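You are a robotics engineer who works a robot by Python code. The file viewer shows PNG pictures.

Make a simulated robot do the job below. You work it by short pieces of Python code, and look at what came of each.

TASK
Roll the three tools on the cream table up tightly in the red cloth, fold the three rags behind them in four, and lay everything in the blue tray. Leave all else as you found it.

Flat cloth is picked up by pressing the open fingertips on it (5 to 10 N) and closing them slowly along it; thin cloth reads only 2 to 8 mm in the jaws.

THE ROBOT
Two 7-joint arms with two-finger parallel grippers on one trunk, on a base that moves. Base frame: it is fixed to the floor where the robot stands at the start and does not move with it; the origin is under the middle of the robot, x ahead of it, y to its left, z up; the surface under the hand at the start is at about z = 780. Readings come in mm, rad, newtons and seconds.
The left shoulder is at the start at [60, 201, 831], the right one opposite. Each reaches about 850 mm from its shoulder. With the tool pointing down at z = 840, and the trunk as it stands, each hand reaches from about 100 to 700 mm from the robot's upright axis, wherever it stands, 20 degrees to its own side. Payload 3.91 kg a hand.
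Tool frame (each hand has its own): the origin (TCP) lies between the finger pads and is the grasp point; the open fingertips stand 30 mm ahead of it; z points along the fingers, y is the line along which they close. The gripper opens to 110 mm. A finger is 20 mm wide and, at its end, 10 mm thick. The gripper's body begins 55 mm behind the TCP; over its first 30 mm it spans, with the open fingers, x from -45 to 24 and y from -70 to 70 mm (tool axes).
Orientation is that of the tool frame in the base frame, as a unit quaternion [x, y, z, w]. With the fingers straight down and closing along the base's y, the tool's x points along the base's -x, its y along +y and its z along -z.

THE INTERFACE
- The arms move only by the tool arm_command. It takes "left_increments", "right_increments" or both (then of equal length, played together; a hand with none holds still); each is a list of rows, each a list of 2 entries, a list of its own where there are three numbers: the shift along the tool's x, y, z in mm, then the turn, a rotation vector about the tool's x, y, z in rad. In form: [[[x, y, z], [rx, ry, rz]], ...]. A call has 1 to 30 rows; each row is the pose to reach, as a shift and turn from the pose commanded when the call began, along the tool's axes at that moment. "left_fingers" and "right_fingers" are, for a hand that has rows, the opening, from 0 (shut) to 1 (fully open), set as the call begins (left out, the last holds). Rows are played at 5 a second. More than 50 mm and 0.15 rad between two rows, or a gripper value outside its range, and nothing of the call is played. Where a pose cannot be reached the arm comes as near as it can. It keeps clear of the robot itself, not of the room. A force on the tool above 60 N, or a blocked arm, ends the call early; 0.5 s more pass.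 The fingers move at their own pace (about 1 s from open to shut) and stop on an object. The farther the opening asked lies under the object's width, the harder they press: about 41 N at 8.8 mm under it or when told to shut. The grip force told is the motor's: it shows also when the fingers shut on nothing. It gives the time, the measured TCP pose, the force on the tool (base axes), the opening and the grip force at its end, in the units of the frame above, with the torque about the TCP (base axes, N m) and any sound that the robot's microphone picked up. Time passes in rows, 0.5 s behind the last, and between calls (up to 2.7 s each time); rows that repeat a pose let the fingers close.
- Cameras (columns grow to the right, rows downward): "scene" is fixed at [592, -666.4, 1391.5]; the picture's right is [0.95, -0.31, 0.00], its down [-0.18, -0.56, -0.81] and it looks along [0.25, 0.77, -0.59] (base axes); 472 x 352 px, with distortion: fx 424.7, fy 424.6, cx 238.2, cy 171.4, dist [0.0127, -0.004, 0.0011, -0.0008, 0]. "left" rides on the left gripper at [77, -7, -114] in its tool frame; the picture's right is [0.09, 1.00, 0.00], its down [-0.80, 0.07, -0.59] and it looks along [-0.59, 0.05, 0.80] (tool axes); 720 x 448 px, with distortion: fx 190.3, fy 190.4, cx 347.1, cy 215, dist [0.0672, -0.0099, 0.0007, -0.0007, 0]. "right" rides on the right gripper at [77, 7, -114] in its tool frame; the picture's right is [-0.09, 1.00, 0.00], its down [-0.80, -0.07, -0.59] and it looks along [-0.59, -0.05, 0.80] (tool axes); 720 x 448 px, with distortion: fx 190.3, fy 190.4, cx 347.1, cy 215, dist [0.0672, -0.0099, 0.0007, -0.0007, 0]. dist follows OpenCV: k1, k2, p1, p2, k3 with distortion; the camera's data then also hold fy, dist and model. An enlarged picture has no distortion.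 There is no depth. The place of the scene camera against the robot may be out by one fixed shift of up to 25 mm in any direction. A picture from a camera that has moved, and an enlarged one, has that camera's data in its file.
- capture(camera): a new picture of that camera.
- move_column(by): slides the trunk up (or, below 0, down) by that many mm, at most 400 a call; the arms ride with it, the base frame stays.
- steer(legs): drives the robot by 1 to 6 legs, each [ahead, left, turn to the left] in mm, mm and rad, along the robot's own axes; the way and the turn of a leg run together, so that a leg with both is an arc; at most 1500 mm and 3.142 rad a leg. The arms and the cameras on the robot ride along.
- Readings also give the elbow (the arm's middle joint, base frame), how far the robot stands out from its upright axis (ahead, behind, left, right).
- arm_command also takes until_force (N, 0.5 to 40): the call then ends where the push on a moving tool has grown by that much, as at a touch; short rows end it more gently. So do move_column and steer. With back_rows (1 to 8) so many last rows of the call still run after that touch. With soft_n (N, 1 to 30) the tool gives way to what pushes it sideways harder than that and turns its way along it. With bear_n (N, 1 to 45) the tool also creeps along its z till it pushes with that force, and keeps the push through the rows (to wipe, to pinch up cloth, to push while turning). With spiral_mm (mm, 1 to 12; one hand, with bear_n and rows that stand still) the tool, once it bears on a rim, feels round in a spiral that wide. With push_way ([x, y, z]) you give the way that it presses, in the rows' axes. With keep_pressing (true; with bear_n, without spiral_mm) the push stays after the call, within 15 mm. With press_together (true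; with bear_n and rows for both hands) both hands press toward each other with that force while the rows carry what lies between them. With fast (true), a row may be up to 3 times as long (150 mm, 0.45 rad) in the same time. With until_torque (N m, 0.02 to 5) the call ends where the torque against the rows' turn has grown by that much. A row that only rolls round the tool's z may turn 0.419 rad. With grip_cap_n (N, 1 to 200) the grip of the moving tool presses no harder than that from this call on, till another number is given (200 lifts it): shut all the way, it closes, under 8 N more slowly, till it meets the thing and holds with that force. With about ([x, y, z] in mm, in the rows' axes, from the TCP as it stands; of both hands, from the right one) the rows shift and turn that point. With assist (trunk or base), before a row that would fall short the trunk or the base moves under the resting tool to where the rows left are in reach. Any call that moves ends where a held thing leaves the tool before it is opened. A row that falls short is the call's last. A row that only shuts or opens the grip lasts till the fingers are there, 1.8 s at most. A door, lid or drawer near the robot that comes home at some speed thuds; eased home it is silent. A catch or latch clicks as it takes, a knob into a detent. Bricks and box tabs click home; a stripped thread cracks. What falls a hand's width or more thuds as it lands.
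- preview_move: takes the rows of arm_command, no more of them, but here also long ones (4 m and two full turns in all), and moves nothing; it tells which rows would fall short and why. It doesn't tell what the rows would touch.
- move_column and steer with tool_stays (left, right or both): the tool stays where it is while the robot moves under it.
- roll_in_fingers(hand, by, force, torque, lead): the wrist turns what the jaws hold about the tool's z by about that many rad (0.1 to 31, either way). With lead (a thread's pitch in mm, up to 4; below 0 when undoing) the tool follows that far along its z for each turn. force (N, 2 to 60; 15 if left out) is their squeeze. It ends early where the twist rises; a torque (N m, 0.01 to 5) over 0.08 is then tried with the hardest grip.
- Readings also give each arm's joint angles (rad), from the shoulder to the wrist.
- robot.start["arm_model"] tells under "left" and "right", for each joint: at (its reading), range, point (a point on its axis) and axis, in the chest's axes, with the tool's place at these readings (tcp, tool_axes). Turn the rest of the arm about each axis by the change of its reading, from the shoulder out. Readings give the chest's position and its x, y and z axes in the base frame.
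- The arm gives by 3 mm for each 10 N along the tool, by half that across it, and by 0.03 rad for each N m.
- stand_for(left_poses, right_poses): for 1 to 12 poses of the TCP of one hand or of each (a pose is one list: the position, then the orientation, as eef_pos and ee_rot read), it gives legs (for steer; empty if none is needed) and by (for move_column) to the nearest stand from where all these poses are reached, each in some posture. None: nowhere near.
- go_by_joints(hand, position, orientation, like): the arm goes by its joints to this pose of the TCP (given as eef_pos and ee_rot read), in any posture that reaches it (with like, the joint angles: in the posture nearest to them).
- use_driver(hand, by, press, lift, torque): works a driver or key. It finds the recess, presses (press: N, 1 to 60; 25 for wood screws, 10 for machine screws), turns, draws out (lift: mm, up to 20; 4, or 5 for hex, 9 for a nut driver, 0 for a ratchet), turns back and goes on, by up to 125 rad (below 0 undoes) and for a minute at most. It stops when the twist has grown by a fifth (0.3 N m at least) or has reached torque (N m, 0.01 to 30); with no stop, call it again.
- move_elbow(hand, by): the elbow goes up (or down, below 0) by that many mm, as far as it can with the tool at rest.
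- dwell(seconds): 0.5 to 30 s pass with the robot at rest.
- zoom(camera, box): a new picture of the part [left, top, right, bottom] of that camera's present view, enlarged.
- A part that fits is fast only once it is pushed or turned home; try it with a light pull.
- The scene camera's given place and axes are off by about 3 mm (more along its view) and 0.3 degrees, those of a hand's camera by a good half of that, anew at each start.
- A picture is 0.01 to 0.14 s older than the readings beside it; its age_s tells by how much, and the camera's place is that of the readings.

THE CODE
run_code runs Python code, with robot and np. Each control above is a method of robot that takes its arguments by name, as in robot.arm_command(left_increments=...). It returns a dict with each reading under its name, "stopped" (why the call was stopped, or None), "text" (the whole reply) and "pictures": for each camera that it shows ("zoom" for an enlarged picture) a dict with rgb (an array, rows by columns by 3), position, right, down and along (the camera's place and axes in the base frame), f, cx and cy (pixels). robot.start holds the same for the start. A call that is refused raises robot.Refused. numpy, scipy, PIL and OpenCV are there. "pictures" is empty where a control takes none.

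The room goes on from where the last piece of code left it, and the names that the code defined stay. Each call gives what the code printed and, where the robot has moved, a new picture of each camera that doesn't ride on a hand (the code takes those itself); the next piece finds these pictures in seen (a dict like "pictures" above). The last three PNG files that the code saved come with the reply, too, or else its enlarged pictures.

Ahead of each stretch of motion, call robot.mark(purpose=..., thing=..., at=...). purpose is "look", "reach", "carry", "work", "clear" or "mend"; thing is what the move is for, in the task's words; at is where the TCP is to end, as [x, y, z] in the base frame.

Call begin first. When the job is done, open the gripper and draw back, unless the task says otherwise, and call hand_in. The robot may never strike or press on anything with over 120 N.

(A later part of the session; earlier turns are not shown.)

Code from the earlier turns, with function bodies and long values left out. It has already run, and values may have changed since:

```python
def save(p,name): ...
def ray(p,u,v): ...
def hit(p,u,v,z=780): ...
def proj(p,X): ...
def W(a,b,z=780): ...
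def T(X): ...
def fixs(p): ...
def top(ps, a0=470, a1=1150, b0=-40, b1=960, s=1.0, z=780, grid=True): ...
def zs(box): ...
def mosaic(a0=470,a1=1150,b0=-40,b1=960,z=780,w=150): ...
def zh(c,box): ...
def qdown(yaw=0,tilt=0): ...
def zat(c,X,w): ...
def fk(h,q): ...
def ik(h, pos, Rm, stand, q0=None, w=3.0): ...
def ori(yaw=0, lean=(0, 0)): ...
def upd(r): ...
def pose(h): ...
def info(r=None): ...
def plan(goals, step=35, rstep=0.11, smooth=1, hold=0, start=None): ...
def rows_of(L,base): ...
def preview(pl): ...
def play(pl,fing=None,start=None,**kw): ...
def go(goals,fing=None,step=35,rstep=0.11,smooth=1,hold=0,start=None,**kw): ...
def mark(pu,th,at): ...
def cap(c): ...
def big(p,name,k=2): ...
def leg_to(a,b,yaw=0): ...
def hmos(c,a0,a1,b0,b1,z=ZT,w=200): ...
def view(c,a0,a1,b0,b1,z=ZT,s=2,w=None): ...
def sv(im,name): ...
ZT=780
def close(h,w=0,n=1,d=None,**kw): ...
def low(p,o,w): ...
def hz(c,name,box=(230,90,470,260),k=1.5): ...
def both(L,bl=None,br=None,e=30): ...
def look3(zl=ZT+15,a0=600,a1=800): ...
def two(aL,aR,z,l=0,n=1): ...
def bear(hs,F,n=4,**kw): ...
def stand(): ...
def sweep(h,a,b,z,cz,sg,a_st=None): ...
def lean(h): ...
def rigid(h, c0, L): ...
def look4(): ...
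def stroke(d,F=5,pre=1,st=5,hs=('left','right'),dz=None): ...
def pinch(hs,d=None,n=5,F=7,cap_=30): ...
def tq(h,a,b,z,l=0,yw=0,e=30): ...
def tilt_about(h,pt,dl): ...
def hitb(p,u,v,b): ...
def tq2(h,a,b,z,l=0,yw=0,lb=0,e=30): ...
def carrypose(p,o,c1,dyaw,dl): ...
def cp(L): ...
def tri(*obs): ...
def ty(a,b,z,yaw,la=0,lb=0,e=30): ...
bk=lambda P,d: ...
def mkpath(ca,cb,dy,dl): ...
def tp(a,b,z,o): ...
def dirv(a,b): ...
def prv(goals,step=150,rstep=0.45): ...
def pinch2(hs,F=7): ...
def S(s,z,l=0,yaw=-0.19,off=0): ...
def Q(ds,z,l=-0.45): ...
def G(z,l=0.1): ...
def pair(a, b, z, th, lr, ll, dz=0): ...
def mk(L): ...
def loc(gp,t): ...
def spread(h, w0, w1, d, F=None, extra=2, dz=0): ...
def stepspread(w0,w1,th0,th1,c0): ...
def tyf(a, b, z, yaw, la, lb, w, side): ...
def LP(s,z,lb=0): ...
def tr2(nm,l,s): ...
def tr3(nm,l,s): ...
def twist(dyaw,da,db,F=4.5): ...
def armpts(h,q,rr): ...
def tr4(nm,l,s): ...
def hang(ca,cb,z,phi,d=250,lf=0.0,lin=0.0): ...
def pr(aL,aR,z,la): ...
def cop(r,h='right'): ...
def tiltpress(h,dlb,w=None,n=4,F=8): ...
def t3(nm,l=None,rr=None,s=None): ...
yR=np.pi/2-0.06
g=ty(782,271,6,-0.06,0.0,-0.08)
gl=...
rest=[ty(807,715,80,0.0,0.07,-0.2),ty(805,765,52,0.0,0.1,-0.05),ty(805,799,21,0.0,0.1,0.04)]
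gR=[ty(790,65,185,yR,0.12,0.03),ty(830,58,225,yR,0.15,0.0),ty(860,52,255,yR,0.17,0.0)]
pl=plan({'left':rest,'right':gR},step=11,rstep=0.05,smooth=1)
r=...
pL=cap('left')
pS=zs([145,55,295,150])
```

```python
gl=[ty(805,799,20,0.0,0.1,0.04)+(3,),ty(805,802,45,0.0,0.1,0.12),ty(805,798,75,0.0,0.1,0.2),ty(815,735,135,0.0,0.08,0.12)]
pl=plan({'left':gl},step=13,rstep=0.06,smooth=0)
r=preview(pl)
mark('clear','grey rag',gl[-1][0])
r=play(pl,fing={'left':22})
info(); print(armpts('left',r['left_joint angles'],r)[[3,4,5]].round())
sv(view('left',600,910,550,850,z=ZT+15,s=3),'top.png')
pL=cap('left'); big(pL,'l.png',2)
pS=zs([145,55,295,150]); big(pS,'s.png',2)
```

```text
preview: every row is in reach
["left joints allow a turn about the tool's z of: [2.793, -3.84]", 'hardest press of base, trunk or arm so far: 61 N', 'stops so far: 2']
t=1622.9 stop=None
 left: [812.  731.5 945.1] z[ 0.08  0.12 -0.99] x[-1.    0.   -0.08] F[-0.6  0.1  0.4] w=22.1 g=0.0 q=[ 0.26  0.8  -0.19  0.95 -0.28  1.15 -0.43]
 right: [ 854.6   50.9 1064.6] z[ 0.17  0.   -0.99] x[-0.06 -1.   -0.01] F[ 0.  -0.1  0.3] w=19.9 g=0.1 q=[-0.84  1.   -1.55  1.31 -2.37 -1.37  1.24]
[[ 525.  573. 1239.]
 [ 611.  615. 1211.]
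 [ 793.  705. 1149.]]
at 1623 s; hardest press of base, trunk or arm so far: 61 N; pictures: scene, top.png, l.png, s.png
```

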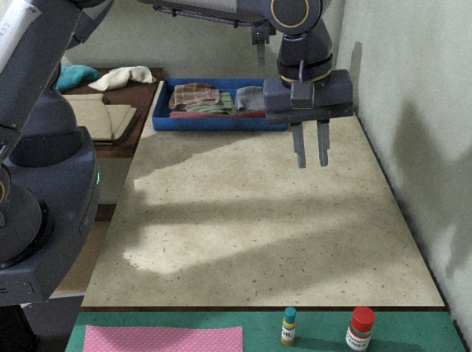

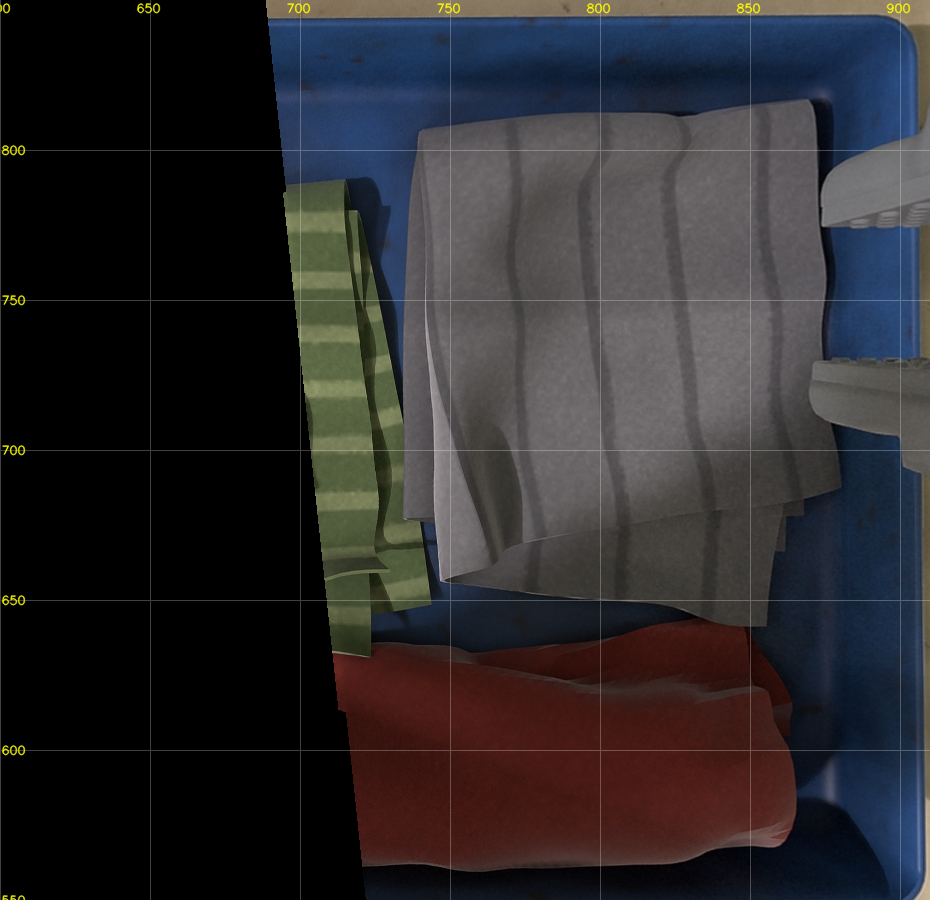

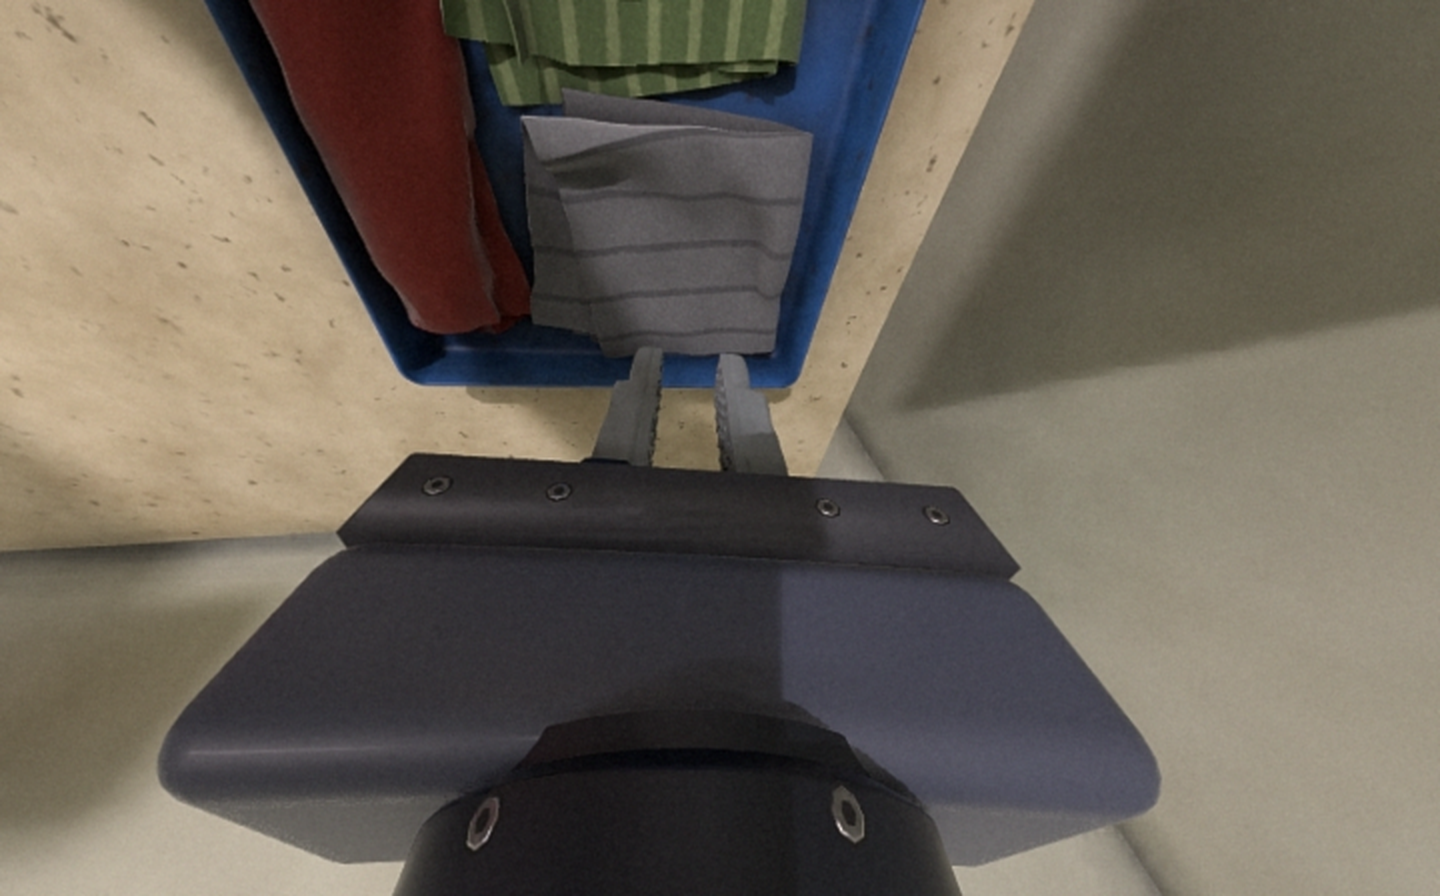

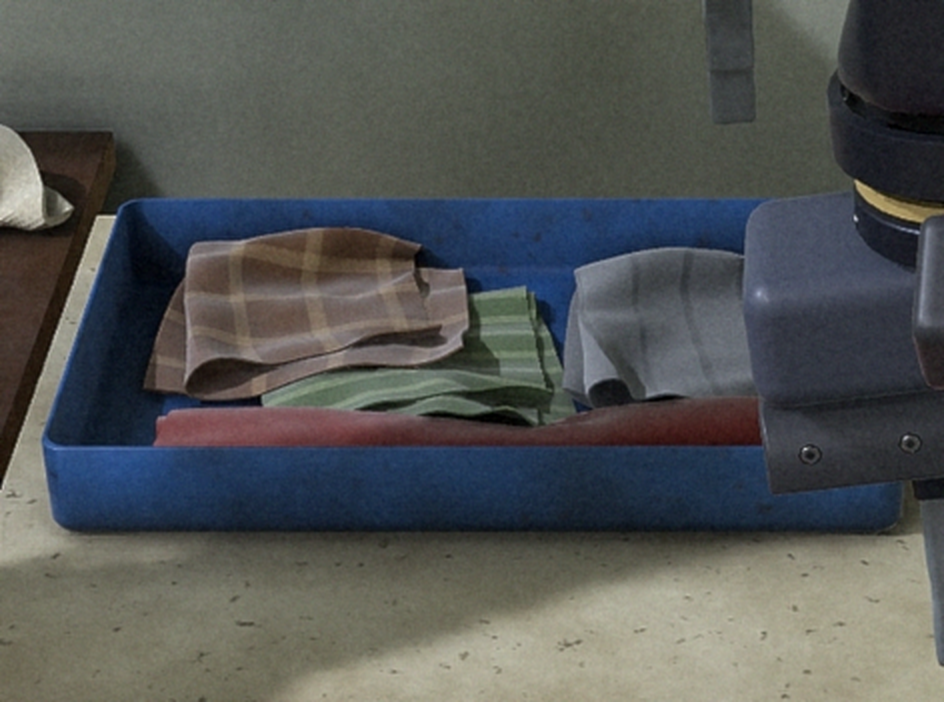

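```python
pL=zh('left',[240,30,430,200]); big(pL,'l.png',2)
pS=zs([225,80,275,120]); big(pS,'s.png',2)
pL2=zh('left',[110,0,290,190]); big(pL2,'l2.png',2)
```

```text
at 1623 s; hardest press of base, trunk or arm so far: 61 N; pictures: l.png, s.png, l2.png
```

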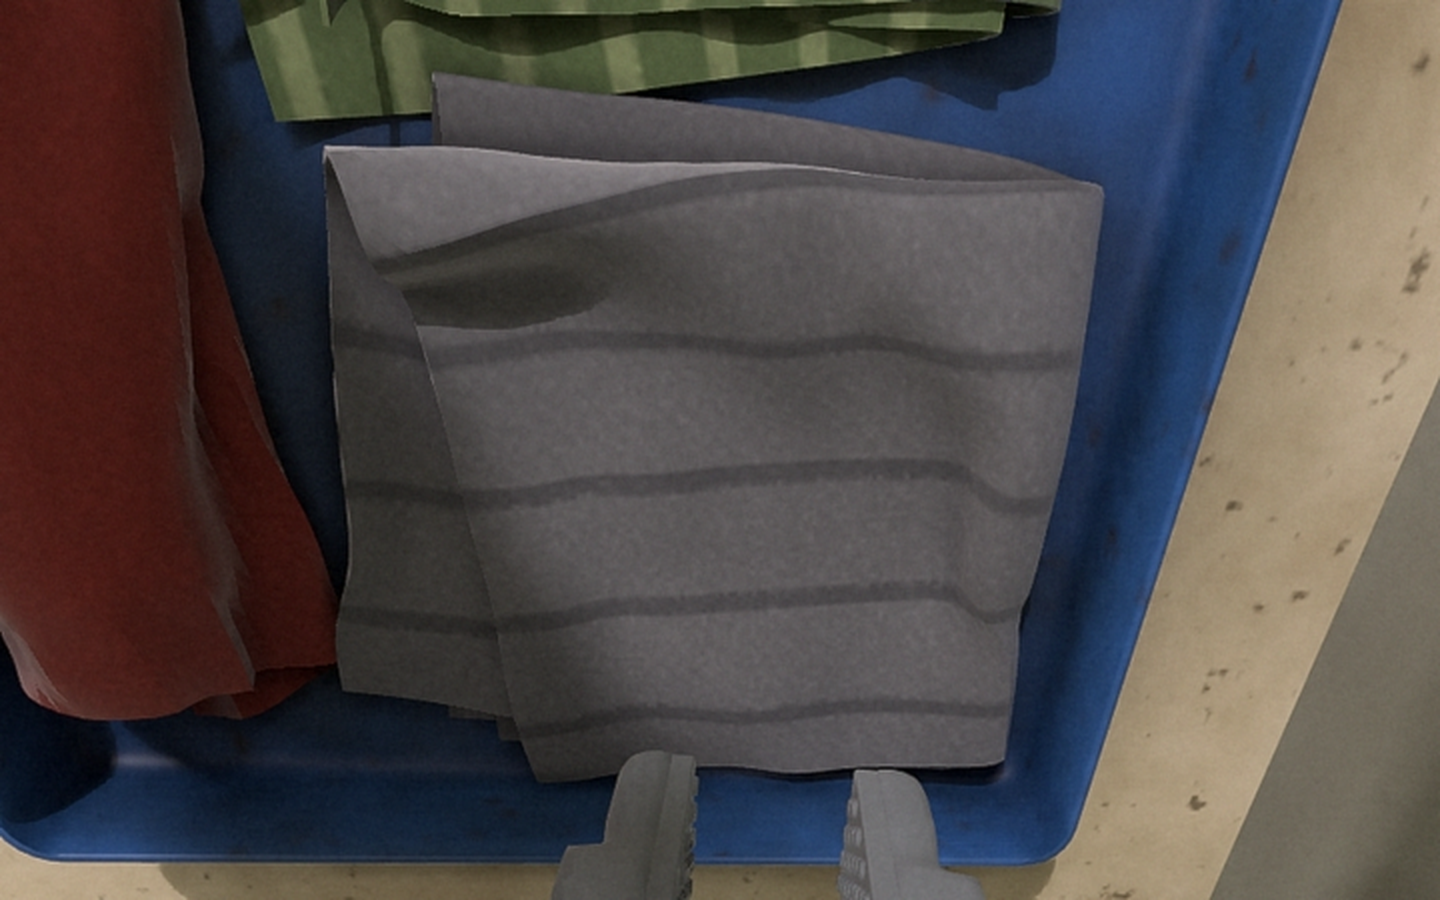

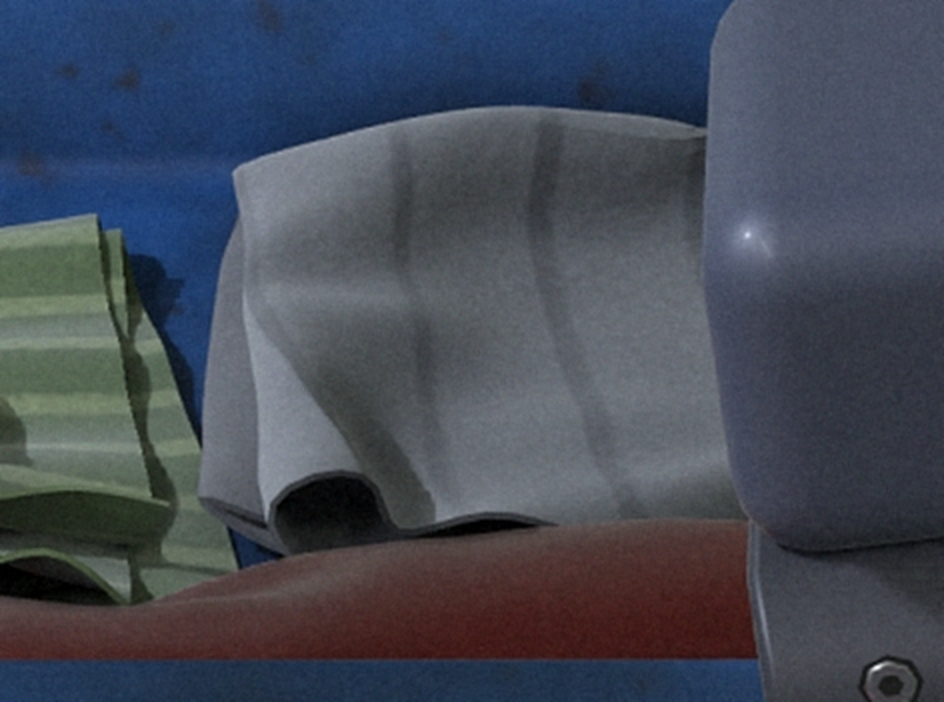

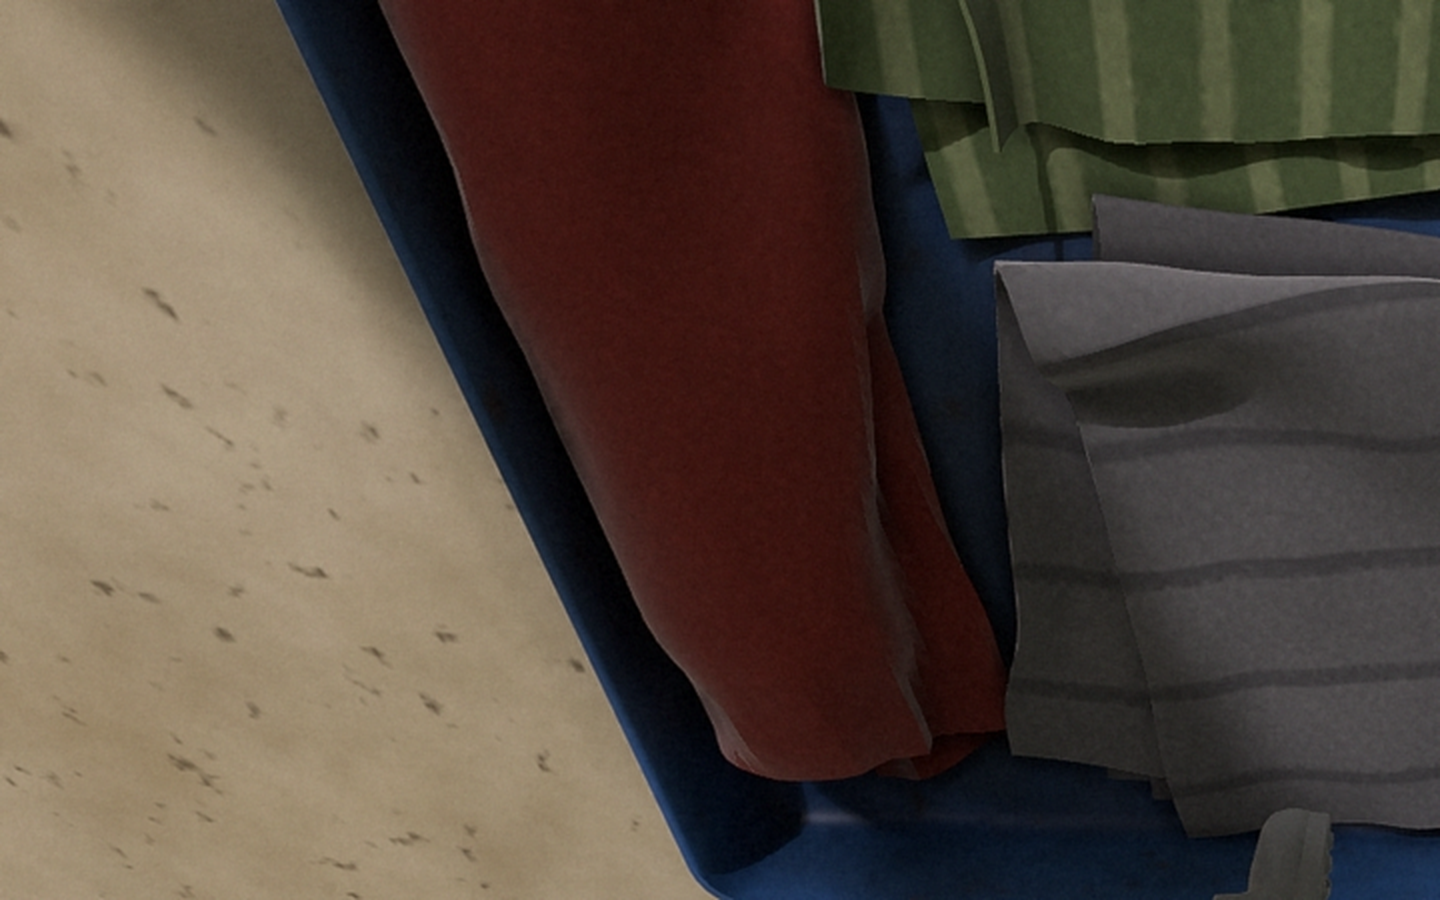

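```python
gL=[ty(780,620,185,0.0,0.08,0.05),ty(690,450,250,0.0,0.1,0.0)]
gR=[ty(790,52,265,yR,0.15,0.0),ty(680,60,275,yR,0.1,0.0)]
pl=plan({'left':gL,'right':gR},step=32,rstep=0.08,smooth=2)
r=preview(pl)
if 'every row' in r['text']:
    mark('clear','blue tray',gL[-1][0])
    r=play(pl,fing={'left':100,'right':100})
info()
from PIL import Image
s0=robot.start['pictures']['scene']['rgb']; s1=cap('scene')['rgb']
Image.fromarray(np.vstack([s0,s1]).astype('uint8')).resize((944,1408),Image.LANCZOS).save('cmp.png')
pL=cap('left'); big(pL,'l.png',2)
pR=cap('right'); big(pR,'r.png',2)
```

```text
preview: every row is in reach
["left joints allow a turn about the tool's z of: [3.316, -2.967]", "right joints allow a turn about the tool's z of: [2.269, -4.363]", 'hardest press of base, trunk or arm so far: 61 N', 'stops so far: 2']
t=1627.0 stop=None
 left: [ 687.1  450.6 1060.1] z[ 0.09 -0.   -1.  ] x[-1.    0.   -0.09] F[-0.4  0.1  0.5] w=100.0 g=0.1 q=[-0.3   0.24 -0.1   1.72 -0.35  1.18  0.19]
 right: [ 677.    60.1 1084.7] z[ 0.11 -0.   -0.99] x[-0.06 -1.   -0.  ] F[0.1 0.  0.2] w=100.0 g=0.1 q=[-1.42  0.94 -1.91  1.85 -2.52 -1.38  1.18]
at 1627 s; hardest press of base, trunk or arm so far: 61 N; pictures: scene, cmp.png, l.png, r.png
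```

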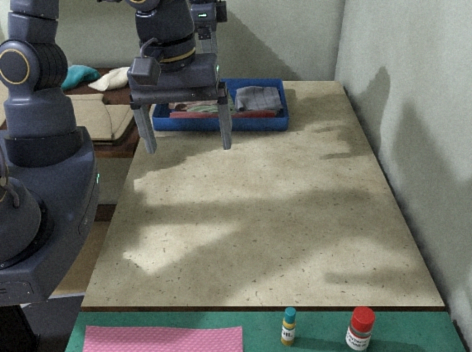

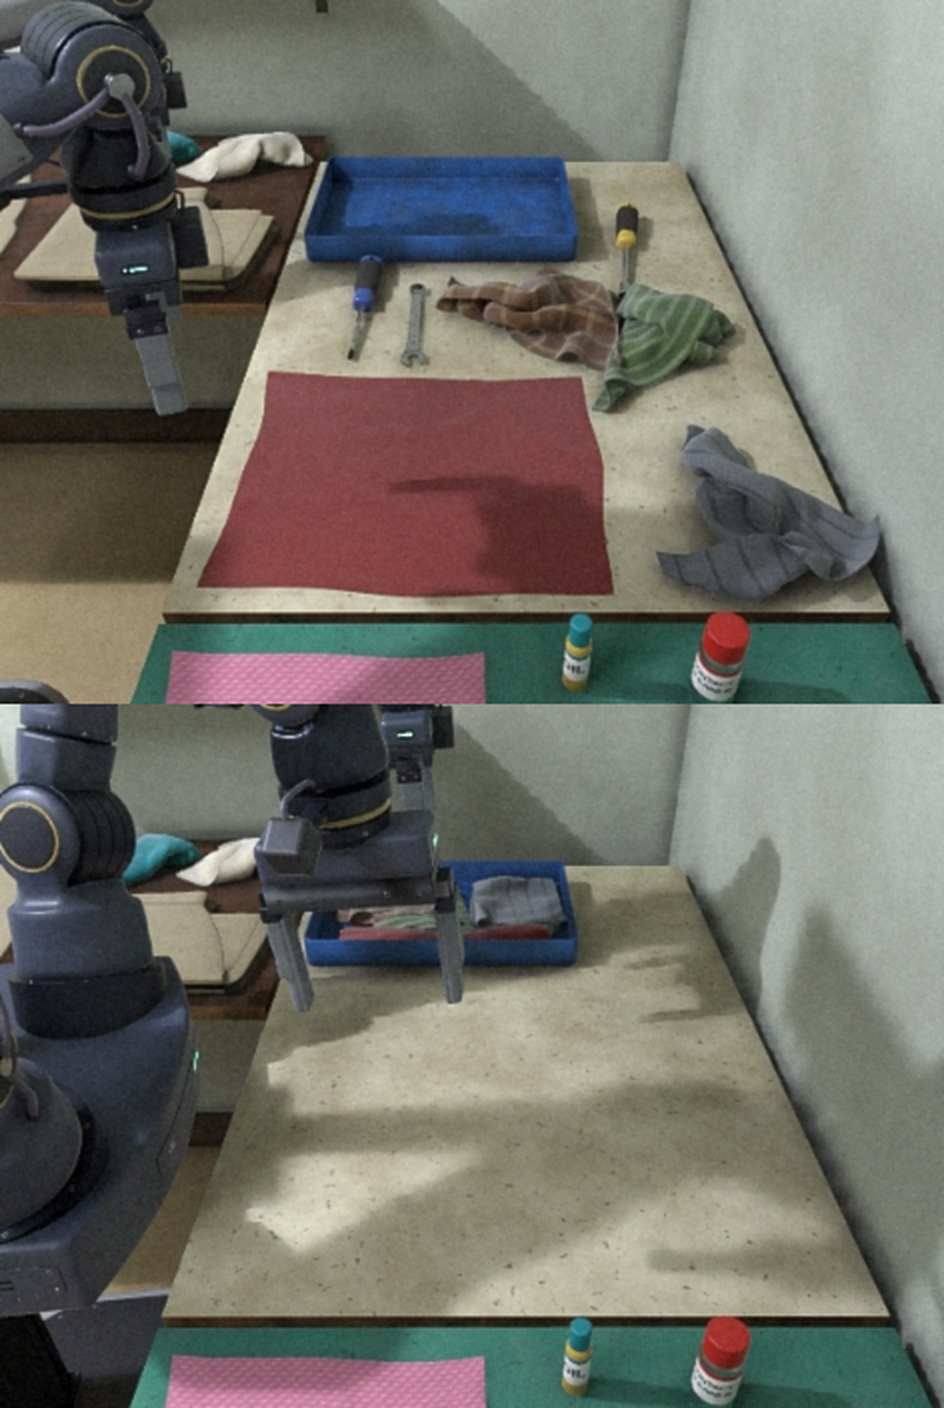

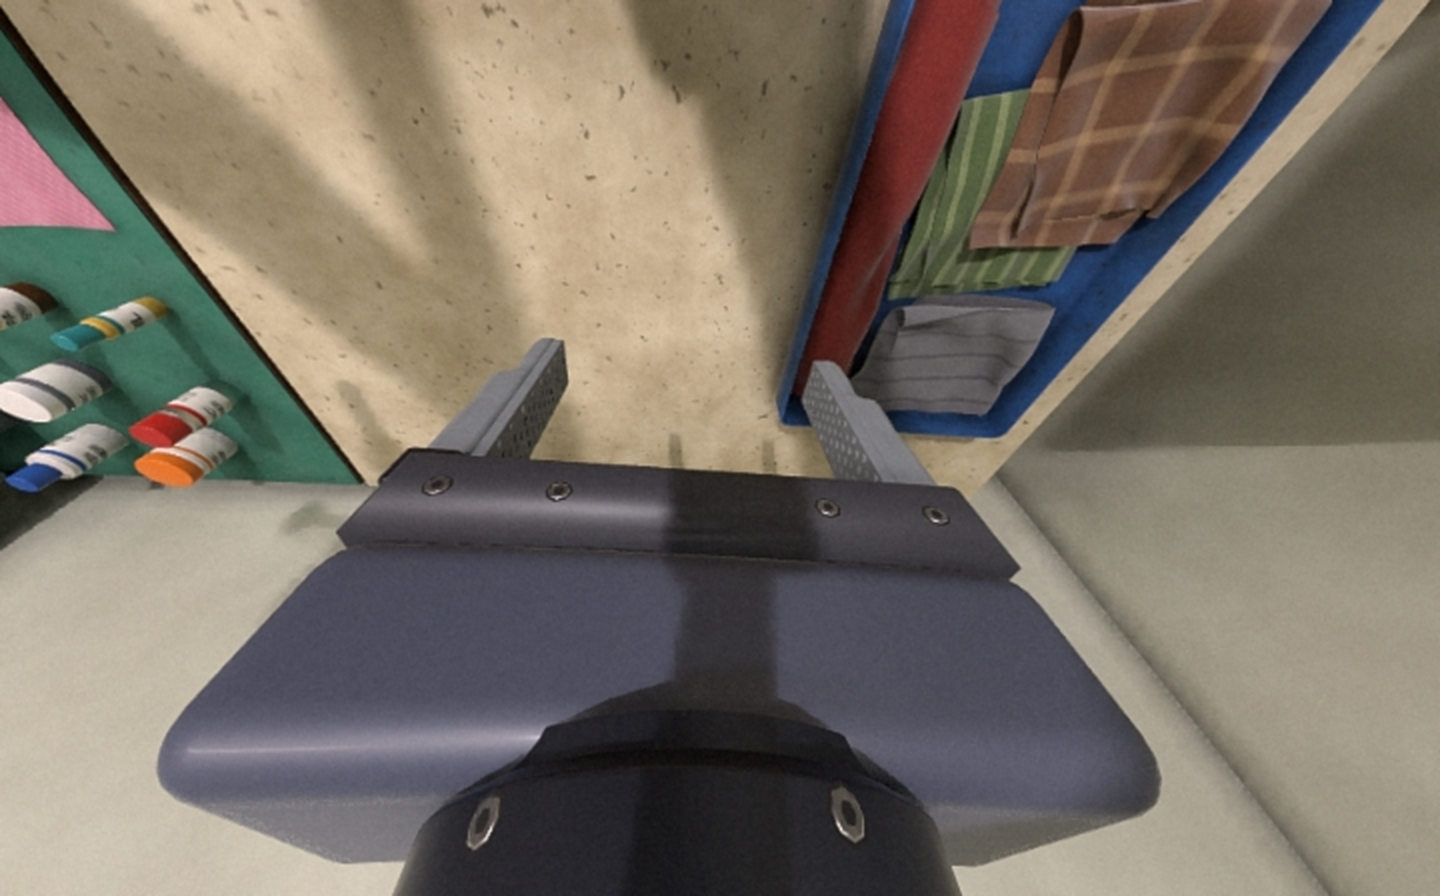

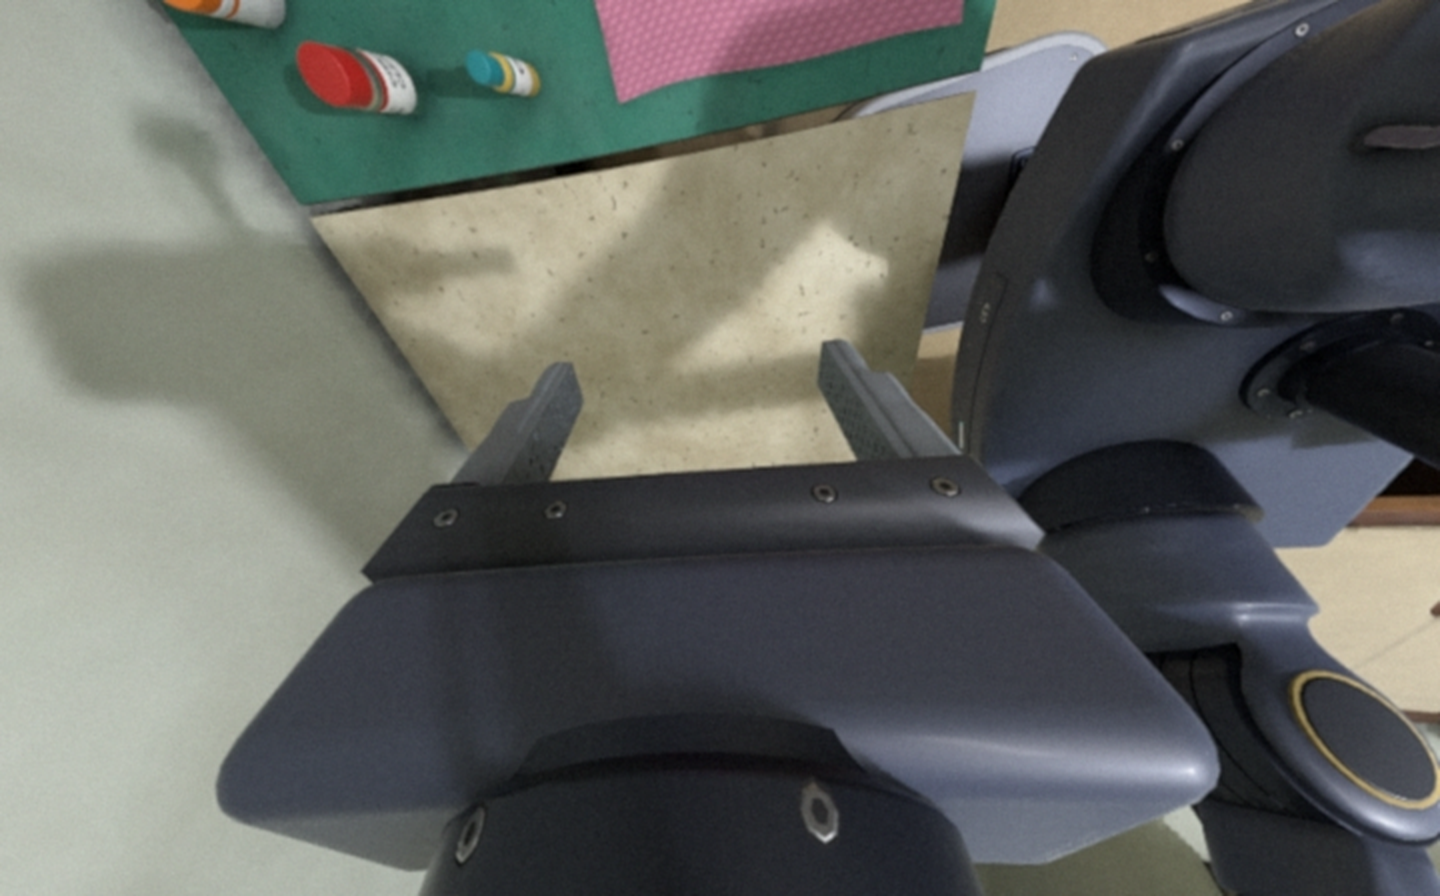

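Request:
hand_in()

```text
Handed in.
```

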